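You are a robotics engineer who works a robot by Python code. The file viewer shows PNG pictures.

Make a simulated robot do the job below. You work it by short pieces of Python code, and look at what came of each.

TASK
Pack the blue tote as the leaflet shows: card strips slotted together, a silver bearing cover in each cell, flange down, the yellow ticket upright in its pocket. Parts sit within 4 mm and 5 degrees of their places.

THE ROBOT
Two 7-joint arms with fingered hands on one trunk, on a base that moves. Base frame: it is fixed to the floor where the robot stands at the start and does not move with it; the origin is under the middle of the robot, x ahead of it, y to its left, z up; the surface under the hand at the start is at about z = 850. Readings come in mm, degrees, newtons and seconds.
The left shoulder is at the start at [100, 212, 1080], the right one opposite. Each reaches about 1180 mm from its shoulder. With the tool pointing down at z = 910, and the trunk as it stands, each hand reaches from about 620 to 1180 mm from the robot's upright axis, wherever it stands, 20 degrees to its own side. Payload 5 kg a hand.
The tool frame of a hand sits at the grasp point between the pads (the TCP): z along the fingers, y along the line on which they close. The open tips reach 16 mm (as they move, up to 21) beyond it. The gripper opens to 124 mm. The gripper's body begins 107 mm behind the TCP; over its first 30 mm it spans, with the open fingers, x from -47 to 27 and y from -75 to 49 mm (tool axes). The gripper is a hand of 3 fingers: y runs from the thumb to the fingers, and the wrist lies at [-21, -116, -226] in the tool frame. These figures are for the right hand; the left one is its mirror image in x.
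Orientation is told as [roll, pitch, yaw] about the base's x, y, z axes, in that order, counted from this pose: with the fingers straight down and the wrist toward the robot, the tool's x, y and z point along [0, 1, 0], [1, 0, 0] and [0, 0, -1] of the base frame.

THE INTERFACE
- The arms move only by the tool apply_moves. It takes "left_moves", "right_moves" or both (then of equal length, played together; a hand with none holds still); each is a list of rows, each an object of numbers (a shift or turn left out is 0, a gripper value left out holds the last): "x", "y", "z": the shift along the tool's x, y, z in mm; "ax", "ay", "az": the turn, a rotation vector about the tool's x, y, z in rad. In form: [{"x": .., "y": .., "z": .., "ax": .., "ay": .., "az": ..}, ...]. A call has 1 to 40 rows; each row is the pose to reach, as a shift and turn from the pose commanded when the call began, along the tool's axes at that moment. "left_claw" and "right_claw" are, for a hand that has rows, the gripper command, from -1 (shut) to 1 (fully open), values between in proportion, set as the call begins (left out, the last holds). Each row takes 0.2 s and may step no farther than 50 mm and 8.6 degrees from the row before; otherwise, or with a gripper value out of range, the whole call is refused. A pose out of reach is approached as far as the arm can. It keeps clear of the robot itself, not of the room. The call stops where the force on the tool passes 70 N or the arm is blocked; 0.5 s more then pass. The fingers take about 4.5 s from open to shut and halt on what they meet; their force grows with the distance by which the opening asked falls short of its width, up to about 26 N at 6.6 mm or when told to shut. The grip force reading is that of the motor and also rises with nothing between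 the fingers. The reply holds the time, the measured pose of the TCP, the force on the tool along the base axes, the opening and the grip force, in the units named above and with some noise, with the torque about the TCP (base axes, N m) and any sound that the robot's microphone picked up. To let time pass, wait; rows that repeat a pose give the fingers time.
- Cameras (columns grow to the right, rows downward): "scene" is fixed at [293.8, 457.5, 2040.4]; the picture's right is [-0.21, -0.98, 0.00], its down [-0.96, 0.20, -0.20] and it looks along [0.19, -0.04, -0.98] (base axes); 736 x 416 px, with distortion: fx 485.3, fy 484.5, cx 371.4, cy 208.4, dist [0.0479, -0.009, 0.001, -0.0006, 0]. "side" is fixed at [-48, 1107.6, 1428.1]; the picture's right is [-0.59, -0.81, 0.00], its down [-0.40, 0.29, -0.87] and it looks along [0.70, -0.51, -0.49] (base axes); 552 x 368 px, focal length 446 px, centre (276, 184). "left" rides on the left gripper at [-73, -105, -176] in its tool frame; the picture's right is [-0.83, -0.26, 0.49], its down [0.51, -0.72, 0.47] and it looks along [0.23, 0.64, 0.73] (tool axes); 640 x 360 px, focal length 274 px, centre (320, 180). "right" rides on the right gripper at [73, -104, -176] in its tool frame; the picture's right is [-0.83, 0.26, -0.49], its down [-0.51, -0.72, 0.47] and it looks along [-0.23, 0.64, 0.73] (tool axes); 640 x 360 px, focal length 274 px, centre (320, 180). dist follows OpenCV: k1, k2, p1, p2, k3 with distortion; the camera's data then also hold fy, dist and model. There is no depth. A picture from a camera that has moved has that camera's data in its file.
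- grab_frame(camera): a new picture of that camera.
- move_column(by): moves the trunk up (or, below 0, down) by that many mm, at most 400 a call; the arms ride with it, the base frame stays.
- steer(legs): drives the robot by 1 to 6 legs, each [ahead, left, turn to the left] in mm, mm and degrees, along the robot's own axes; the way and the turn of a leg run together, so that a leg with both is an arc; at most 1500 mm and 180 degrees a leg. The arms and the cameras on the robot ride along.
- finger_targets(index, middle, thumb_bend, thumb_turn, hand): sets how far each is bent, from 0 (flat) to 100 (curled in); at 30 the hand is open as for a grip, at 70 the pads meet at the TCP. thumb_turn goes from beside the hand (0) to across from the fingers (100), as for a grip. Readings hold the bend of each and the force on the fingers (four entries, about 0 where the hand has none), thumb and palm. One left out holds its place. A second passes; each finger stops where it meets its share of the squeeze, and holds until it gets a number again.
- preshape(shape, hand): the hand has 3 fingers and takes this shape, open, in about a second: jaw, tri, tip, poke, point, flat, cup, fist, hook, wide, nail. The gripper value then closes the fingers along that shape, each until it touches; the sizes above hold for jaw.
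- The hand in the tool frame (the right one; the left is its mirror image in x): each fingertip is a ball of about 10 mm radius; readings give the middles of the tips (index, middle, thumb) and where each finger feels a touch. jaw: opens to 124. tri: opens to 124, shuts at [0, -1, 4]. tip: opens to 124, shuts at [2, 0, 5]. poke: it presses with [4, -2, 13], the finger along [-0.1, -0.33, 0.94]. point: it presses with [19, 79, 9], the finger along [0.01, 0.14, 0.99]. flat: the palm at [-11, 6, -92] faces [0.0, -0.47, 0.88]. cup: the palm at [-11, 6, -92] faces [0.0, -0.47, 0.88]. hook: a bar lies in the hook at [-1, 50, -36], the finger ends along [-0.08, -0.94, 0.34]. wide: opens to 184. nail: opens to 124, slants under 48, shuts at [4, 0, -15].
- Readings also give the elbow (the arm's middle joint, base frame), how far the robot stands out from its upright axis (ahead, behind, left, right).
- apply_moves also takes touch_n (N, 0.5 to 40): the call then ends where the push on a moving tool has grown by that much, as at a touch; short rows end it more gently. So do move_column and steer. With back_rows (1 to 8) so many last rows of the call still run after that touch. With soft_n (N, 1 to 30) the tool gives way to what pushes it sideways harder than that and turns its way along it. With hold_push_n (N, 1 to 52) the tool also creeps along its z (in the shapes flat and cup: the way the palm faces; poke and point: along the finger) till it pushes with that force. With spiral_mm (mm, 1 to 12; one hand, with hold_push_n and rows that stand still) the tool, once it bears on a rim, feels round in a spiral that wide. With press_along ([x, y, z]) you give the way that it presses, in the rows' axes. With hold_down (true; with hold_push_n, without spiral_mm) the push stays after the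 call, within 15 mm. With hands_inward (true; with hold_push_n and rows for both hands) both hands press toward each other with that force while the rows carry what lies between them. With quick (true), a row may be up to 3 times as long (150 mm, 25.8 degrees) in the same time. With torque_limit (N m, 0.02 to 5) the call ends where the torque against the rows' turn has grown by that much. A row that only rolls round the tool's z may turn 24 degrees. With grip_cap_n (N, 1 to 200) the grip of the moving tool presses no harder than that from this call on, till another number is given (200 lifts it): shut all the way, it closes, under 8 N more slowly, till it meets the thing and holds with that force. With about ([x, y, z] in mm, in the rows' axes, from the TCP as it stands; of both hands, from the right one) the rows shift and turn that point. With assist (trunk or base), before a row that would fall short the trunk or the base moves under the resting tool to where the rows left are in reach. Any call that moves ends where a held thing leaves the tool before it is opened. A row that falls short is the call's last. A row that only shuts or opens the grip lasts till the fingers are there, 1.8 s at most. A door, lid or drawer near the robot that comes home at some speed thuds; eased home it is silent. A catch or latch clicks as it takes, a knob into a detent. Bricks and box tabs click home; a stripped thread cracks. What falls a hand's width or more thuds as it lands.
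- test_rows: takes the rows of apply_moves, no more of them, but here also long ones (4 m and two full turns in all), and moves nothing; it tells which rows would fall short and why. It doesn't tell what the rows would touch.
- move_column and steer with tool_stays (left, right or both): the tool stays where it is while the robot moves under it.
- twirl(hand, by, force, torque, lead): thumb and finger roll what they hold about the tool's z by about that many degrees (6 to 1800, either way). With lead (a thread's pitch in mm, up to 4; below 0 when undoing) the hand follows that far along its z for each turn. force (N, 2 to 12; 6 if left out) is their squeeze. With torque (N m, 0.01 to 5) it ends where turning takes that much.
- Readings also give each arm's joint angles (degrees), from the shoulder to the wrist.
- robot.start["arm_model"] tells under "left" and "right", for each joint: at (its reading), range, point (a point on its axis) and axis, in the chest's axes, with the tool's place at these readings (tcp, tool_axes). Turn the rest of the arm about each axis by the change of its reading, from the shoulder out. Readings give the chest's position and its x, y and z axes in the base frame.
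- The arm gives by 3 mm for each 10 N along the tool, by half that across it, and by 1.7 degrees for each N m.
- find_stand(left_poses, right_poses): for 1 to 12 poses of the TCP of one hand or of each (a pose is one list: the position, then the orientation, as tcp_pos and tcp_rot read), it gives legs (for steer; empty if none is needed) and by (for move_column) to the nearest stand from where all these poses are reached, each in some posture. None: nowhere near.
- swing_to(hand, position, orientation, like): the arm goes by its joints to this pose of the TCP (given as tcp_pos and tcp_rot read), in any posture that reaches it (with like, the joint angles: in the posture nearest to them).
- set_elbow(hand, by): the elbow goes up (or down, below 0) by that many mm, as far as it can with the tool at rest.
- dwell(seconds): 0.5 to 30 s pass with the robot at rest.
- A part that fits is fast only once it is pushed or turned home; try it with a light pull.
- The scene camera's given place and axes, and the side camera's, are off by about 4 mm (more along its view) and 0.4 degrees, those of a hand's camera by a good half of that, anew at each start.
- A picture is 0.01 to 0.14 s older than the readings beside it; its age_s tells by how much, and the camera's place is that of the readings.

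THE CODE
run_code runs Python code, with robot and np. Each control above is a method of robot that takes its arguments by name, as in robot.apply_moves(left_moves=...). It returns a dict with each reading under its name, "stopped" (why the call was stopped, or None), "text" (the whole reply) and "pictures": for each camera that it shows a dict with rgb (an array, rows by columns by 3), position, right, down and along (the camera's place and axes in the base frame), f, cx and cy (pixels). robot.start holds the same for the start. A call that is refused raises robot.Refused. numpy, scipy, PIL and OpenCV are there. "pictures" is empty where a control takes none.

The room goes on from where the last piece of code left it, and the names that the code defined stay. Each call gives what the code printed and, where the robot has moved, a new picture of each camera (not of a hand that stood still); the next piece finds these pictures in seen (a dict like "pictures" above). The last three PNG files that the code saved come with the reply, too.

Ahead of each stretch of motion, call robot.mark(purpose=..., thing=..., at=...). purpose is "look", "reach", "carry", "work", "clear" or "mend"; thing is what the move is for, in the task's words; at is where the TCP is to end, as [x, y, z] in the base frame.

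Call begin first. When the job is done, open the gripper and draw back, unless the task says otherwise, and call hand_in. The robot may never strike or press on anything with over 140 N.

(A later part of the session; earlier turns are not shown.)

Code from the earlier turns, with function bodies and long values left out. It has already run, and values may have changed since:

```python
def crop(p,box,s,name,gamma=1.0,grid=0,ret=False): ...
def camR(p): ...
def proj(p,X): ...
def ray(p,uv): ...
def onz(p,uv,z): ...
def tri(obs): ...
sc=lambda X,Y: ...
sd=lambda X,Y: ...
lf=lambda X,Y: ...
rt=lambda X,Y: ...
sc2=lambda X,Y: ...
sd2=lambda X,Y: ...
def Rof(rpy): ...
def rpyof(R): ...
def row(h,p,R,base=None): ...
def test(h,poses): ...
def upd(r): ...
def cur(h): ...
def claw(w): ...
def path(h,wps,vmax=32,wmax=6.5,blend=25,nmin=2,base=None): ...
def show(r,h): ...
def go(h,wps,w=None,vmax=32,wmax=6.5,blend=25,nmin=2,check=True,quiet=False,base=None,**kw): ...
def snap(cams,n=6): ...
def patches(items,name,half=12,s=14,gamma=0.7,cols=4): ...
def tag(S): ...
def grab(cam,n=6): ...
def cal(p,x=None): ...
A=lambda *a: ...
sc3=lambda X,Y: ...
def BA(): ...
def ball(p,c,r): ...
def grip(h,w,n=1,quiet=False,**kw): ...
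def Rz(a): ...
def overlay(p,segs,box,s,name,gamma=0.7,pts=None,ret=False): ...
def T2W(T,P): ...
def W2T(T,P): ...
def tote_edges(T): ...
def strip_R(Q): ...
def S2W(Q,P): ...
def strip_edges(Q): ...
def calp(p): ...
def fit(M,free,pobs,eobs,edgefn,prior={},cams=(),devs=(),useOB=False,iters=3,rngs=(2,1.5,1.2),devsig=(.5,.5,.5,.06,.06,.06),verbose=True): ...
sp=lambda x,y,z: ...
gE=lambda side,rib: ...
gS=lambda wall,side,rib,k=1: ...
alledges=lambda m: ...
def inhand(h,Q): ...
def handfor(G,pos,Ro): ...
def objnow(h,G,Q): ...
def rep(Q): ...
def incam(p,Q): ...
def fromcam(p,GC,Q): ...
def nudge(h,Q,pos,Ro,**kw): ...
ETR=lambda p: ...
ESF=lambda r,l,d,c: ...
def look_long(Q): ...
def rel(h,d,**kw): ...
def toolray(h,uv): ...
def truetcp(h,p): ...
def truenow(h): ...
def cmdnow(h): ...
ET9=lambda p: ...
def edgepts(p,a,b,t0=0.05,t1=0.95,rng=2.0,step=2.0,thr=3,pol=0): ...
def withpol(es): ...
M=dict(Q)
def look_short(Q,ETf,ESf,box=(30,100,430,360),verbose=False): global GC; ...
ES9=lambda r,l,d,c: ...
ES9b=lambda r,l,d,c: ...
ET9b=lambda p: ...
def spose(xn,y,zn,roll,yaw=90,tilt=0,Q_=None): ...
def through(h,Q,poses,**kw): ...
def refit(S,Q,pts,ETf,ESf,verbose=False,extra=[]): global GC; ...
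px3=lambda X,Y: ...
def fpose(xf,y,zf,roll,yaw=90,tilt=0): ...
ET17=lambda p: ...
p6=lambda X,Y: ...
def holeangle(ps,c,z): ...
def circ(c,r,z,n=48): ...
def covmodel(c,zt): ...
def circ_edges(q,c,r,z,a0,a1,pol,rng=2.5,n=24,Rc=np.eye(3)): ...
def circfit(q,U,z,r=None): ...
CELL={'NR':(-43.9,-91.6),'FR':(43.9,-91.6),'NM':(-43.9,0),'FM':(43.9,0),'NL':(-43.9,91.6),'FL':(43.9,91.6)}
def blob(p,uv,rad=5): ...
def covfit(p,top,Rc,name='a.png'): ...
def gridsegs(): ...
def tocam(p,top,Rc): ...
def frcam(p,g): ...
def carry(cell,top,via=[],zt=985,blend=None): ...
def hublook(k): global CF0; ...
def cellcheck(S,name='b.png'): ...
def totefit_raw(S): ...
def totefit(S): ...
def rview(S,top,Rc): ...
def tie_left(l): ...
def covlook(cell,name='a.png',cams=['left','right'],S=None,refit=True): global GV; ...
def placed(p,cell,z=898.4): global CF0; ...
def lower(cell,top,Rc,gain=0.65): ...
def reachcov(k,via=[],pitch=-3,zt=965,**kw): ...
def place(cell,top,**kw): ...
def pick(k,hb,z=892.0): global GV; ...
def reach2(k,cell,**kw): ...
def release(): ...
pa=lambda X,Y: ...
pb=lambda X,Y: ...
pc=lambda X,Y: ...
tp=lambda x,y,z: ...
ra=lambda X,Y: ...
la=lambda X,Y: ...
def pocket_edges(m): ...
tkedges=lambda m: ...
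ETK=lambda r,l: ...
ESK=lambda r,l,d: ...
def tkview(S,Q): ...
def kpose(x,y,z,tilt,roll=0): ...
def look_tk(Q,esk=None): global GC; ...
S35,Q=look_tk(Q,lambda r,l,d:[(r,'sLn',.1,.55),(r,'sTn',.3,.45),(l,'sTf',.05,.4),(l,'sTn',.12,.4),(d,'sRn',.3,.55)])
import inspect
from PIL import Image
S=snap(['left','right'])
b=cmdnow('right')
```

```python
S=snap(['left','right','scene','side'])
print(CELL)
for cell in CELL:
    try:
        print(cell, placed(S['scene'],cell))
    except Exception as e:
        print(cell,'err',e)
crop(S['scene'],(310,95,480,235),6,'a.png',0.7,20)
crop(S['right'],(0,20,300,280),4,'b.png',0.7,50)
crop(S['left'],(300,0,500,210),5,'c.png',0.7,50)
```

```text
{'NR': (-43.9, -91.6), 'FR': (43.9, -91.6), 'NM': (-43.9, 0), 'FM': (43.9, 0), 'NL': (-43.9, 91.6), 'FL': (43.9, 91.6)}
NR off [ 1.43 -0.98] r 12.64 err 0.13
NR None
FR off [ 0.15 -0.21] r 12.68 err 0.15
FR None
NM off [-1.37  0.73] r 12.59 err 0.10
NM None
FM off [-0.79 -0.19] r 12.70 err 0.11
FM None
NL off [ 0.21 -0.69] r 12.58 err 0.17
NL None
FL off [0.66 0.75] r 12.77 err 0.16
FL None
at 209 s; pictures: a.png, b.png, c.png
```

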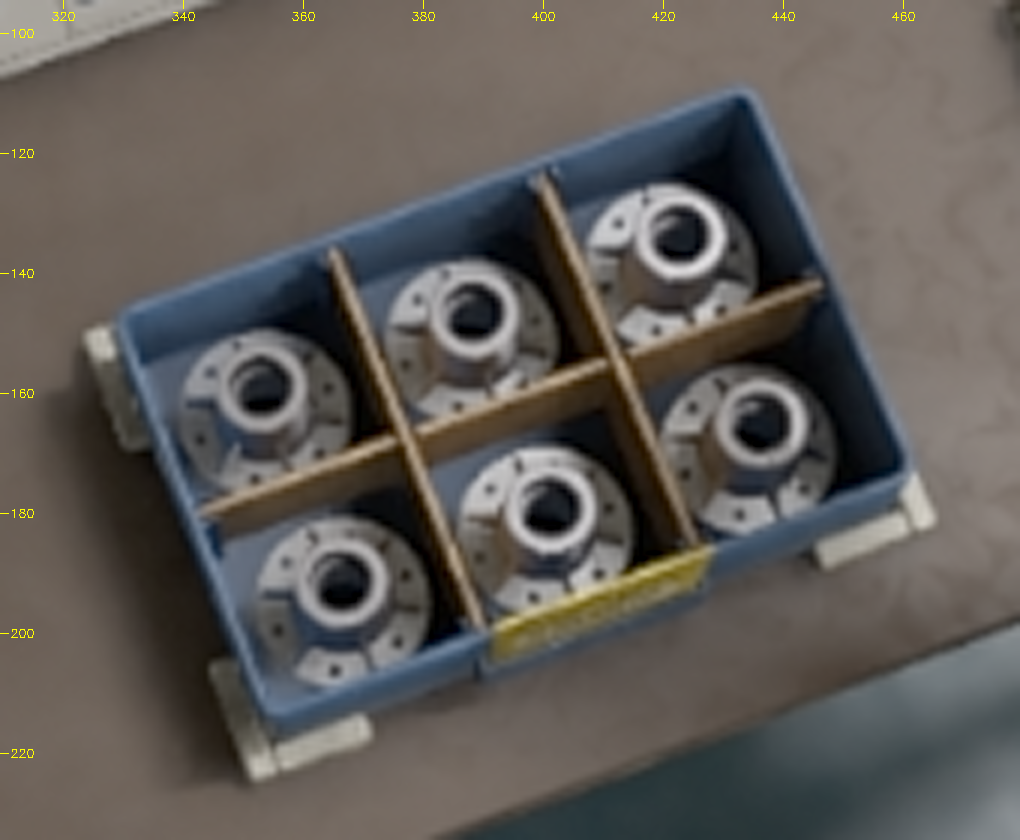

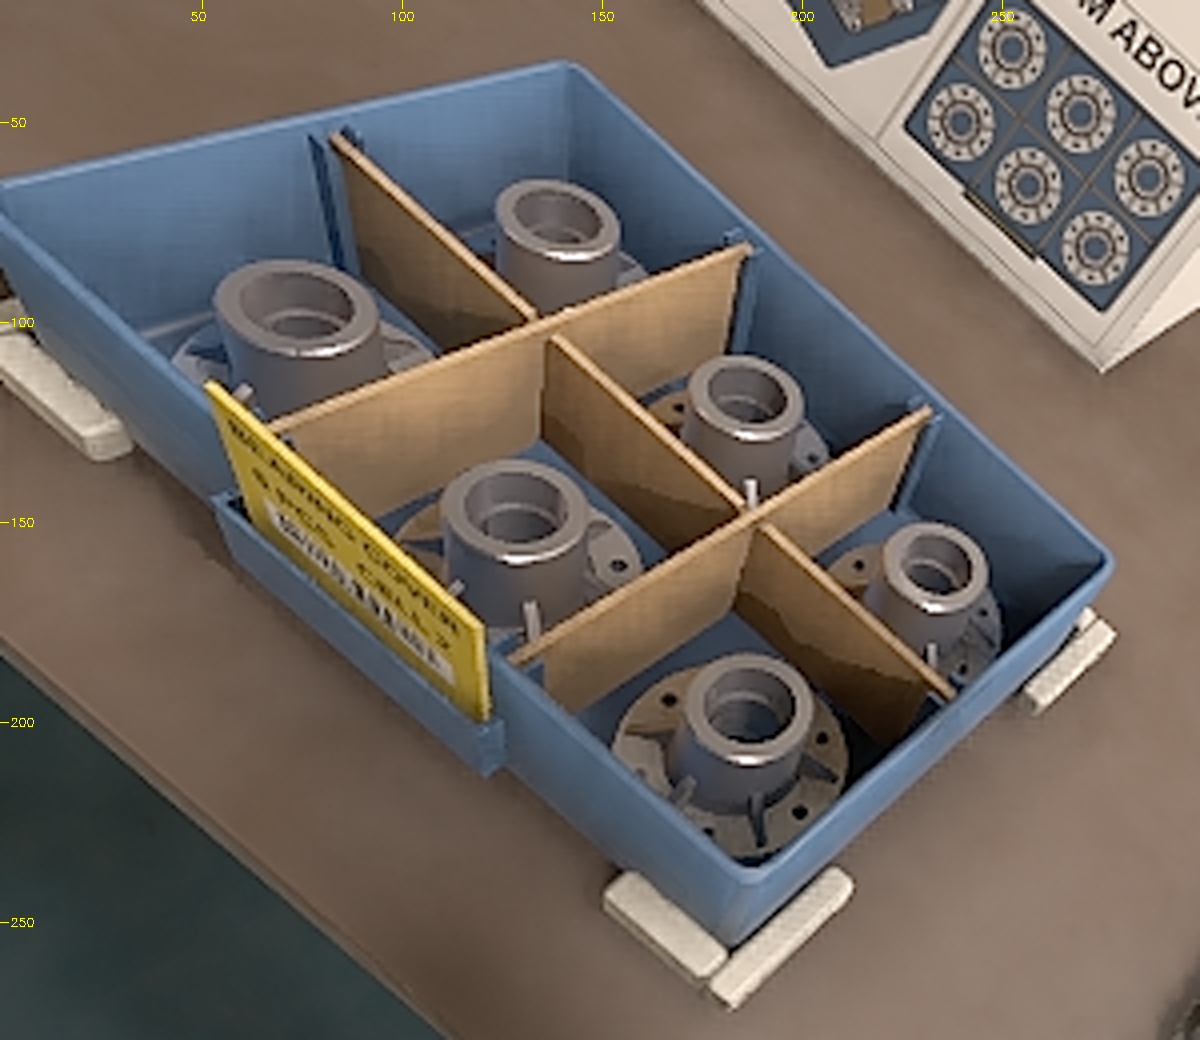

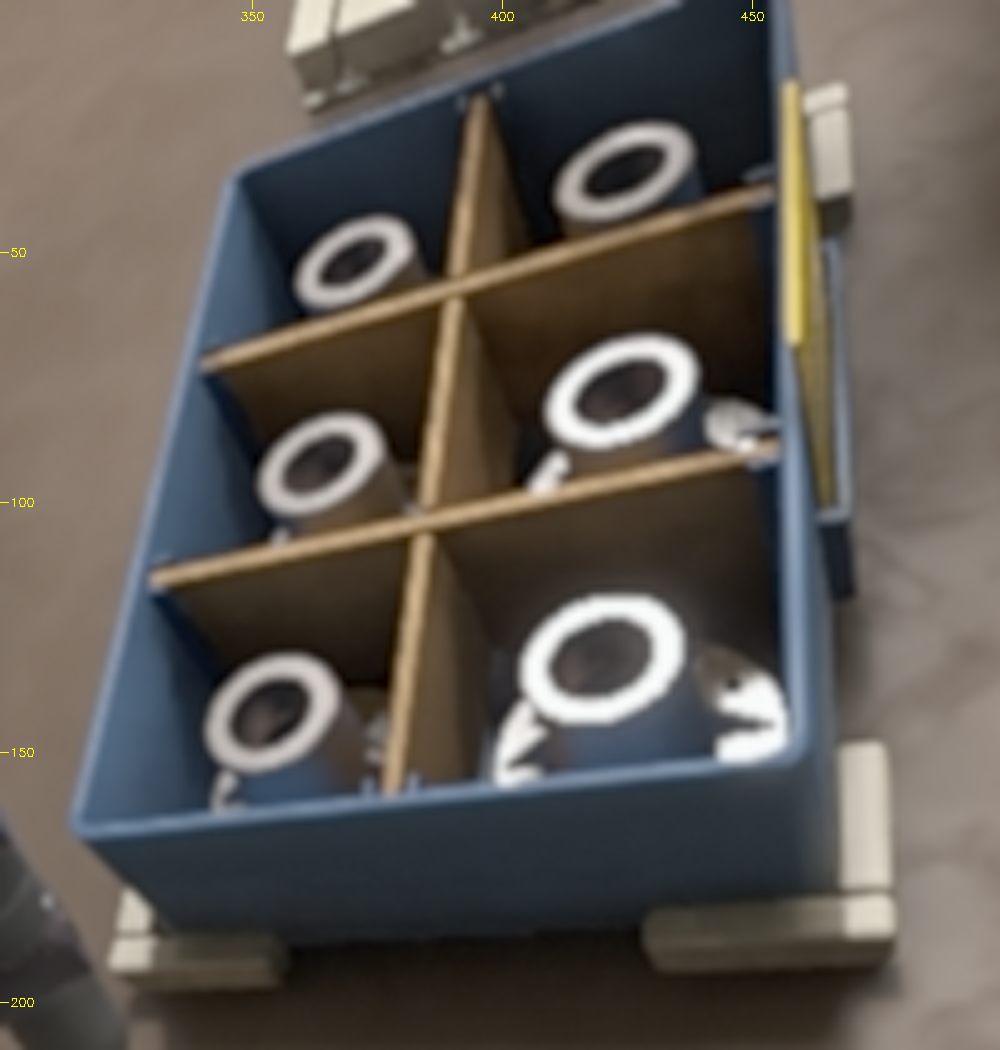

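```python
print(Q); print(M)
tkview(S,Q)
```

```text
{'cx': np.float64(611.7936771827149), 'cy': np.float64(325.4209153894335), 'yaw': np.float64(9.117211971632425), 'a': np.float64(89.50894640374102), 'b': np.float64(139.3926998696064), 't': np.float64(3.2507577451487832), 'zt': np.float64(917.9522738140686), 'zf': 852, 'sx': np.float64(521.1892466946977), 'sy': np.float64(310.53995522652536), 'sz': np.float64(941.3859210138346), 'syaw': np.float64(8.243575391200517), 'sroll': np.float64(-0.41186609137269703), 'stilt': np.float64(-0.17871594825411619), 'L': np.float64(89.90657218396349), 'H': np.float64(81.69331411194202), 'th': np.float64(2.94193791345922), 'g': np.float64(5.2679652600861155), 'gd': np.float64(3.9418282838810073), 'zg': np.float64(914.0520787465172), 'py': np.float64(45.766807743264124)}
{'cx': np.float64(611.7936771827149), 'cy': np.float64(325.4209153894335), 'yaw': np.float64(9.117211971632425), 'a': np.float64(89.50894640374102), 'b': np.float64(139.3926998696064), 't': np.float64(3.2507577451487832), 'zt': np.float64(917.9522738140686), 'zf': 852, 'sx': np.float64(611.2909950031499), 'sy': np.float64(367.94002583821424), 'sz': np.float64(990.8383762709394), 'syaw': np.float64(97.98110101051802), 'sroll': np.float64(-1.5926455635433292), 'stilt': np.float64(3.422465932998477), 'L': np.float64(170.1505120683961), 'H': np.float64(59.83953186556614), 'th': np.float64(3.0620390610693495), 'g': np.float64(5.2679652600861155), 'gd': np.float64(3.9418282838810073), 'zg': np.float64(914.0520787465172), 'py': np.float64(45.766807743264124)}
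at 209 s; pictures: a.png, b.png
```

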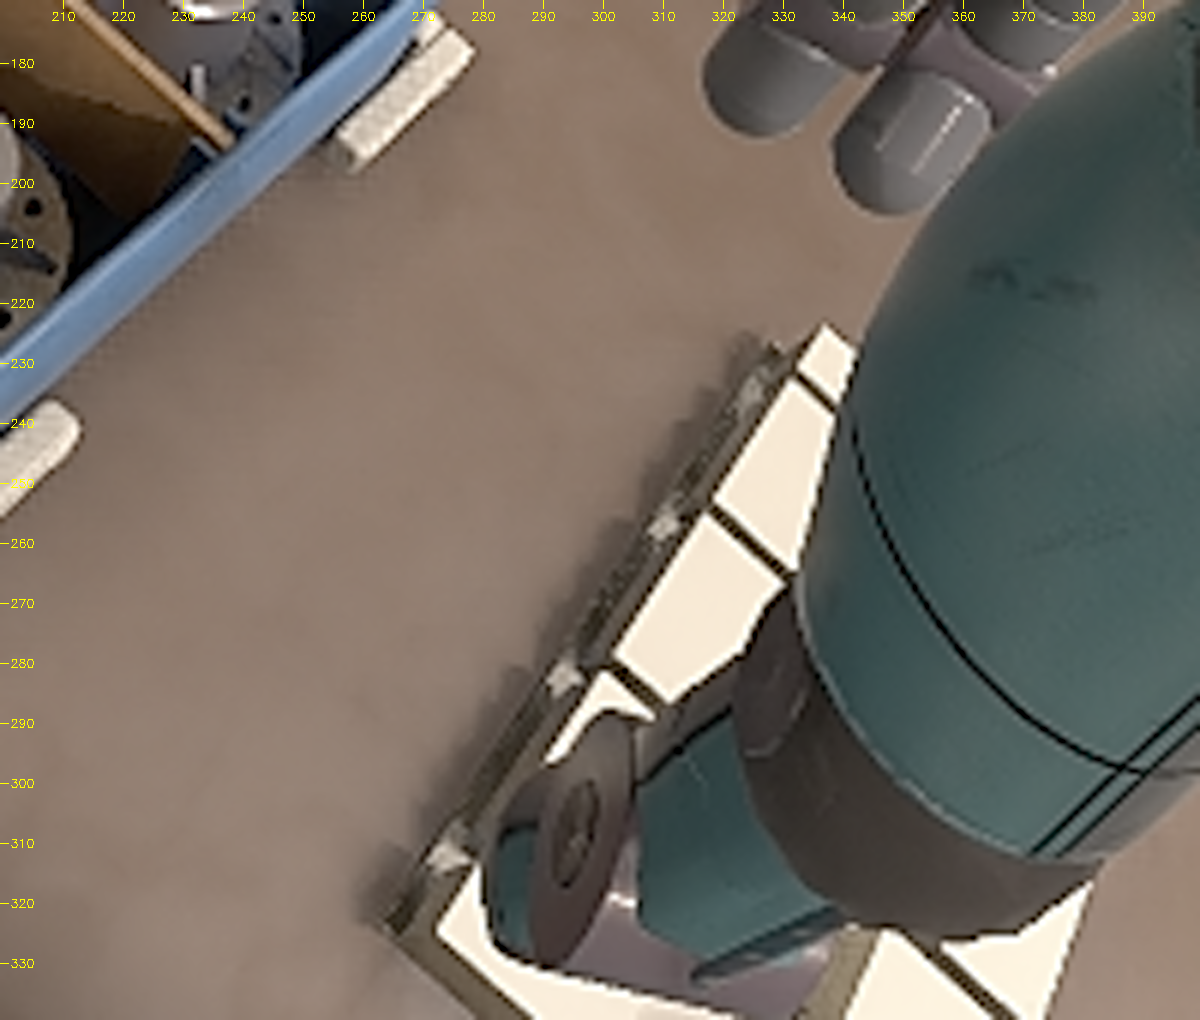

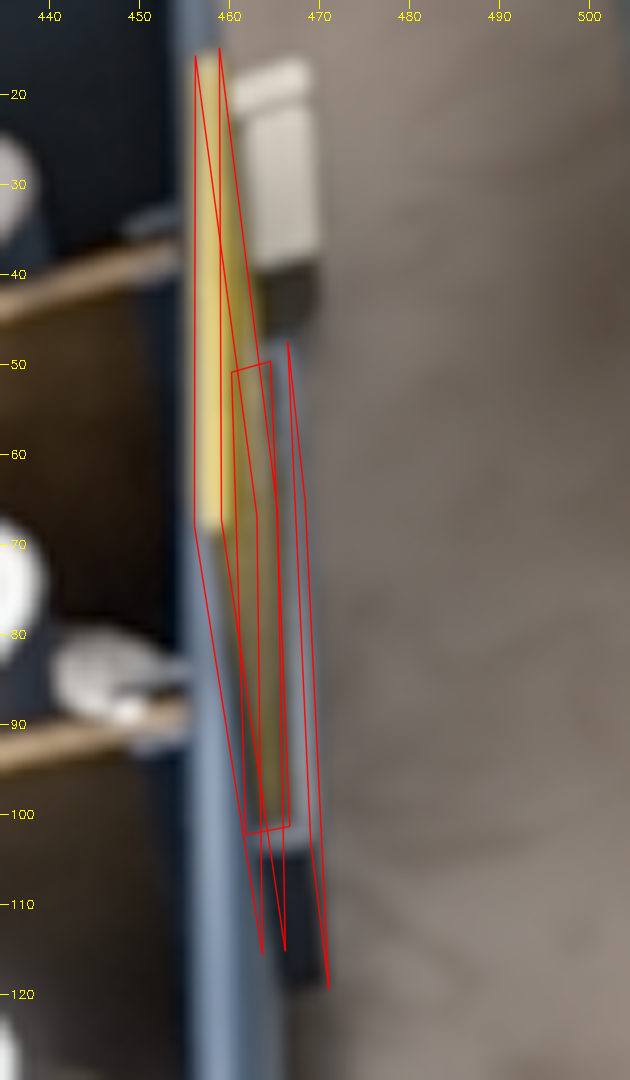

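Request:
hand_in()

```text
Handed in.
```

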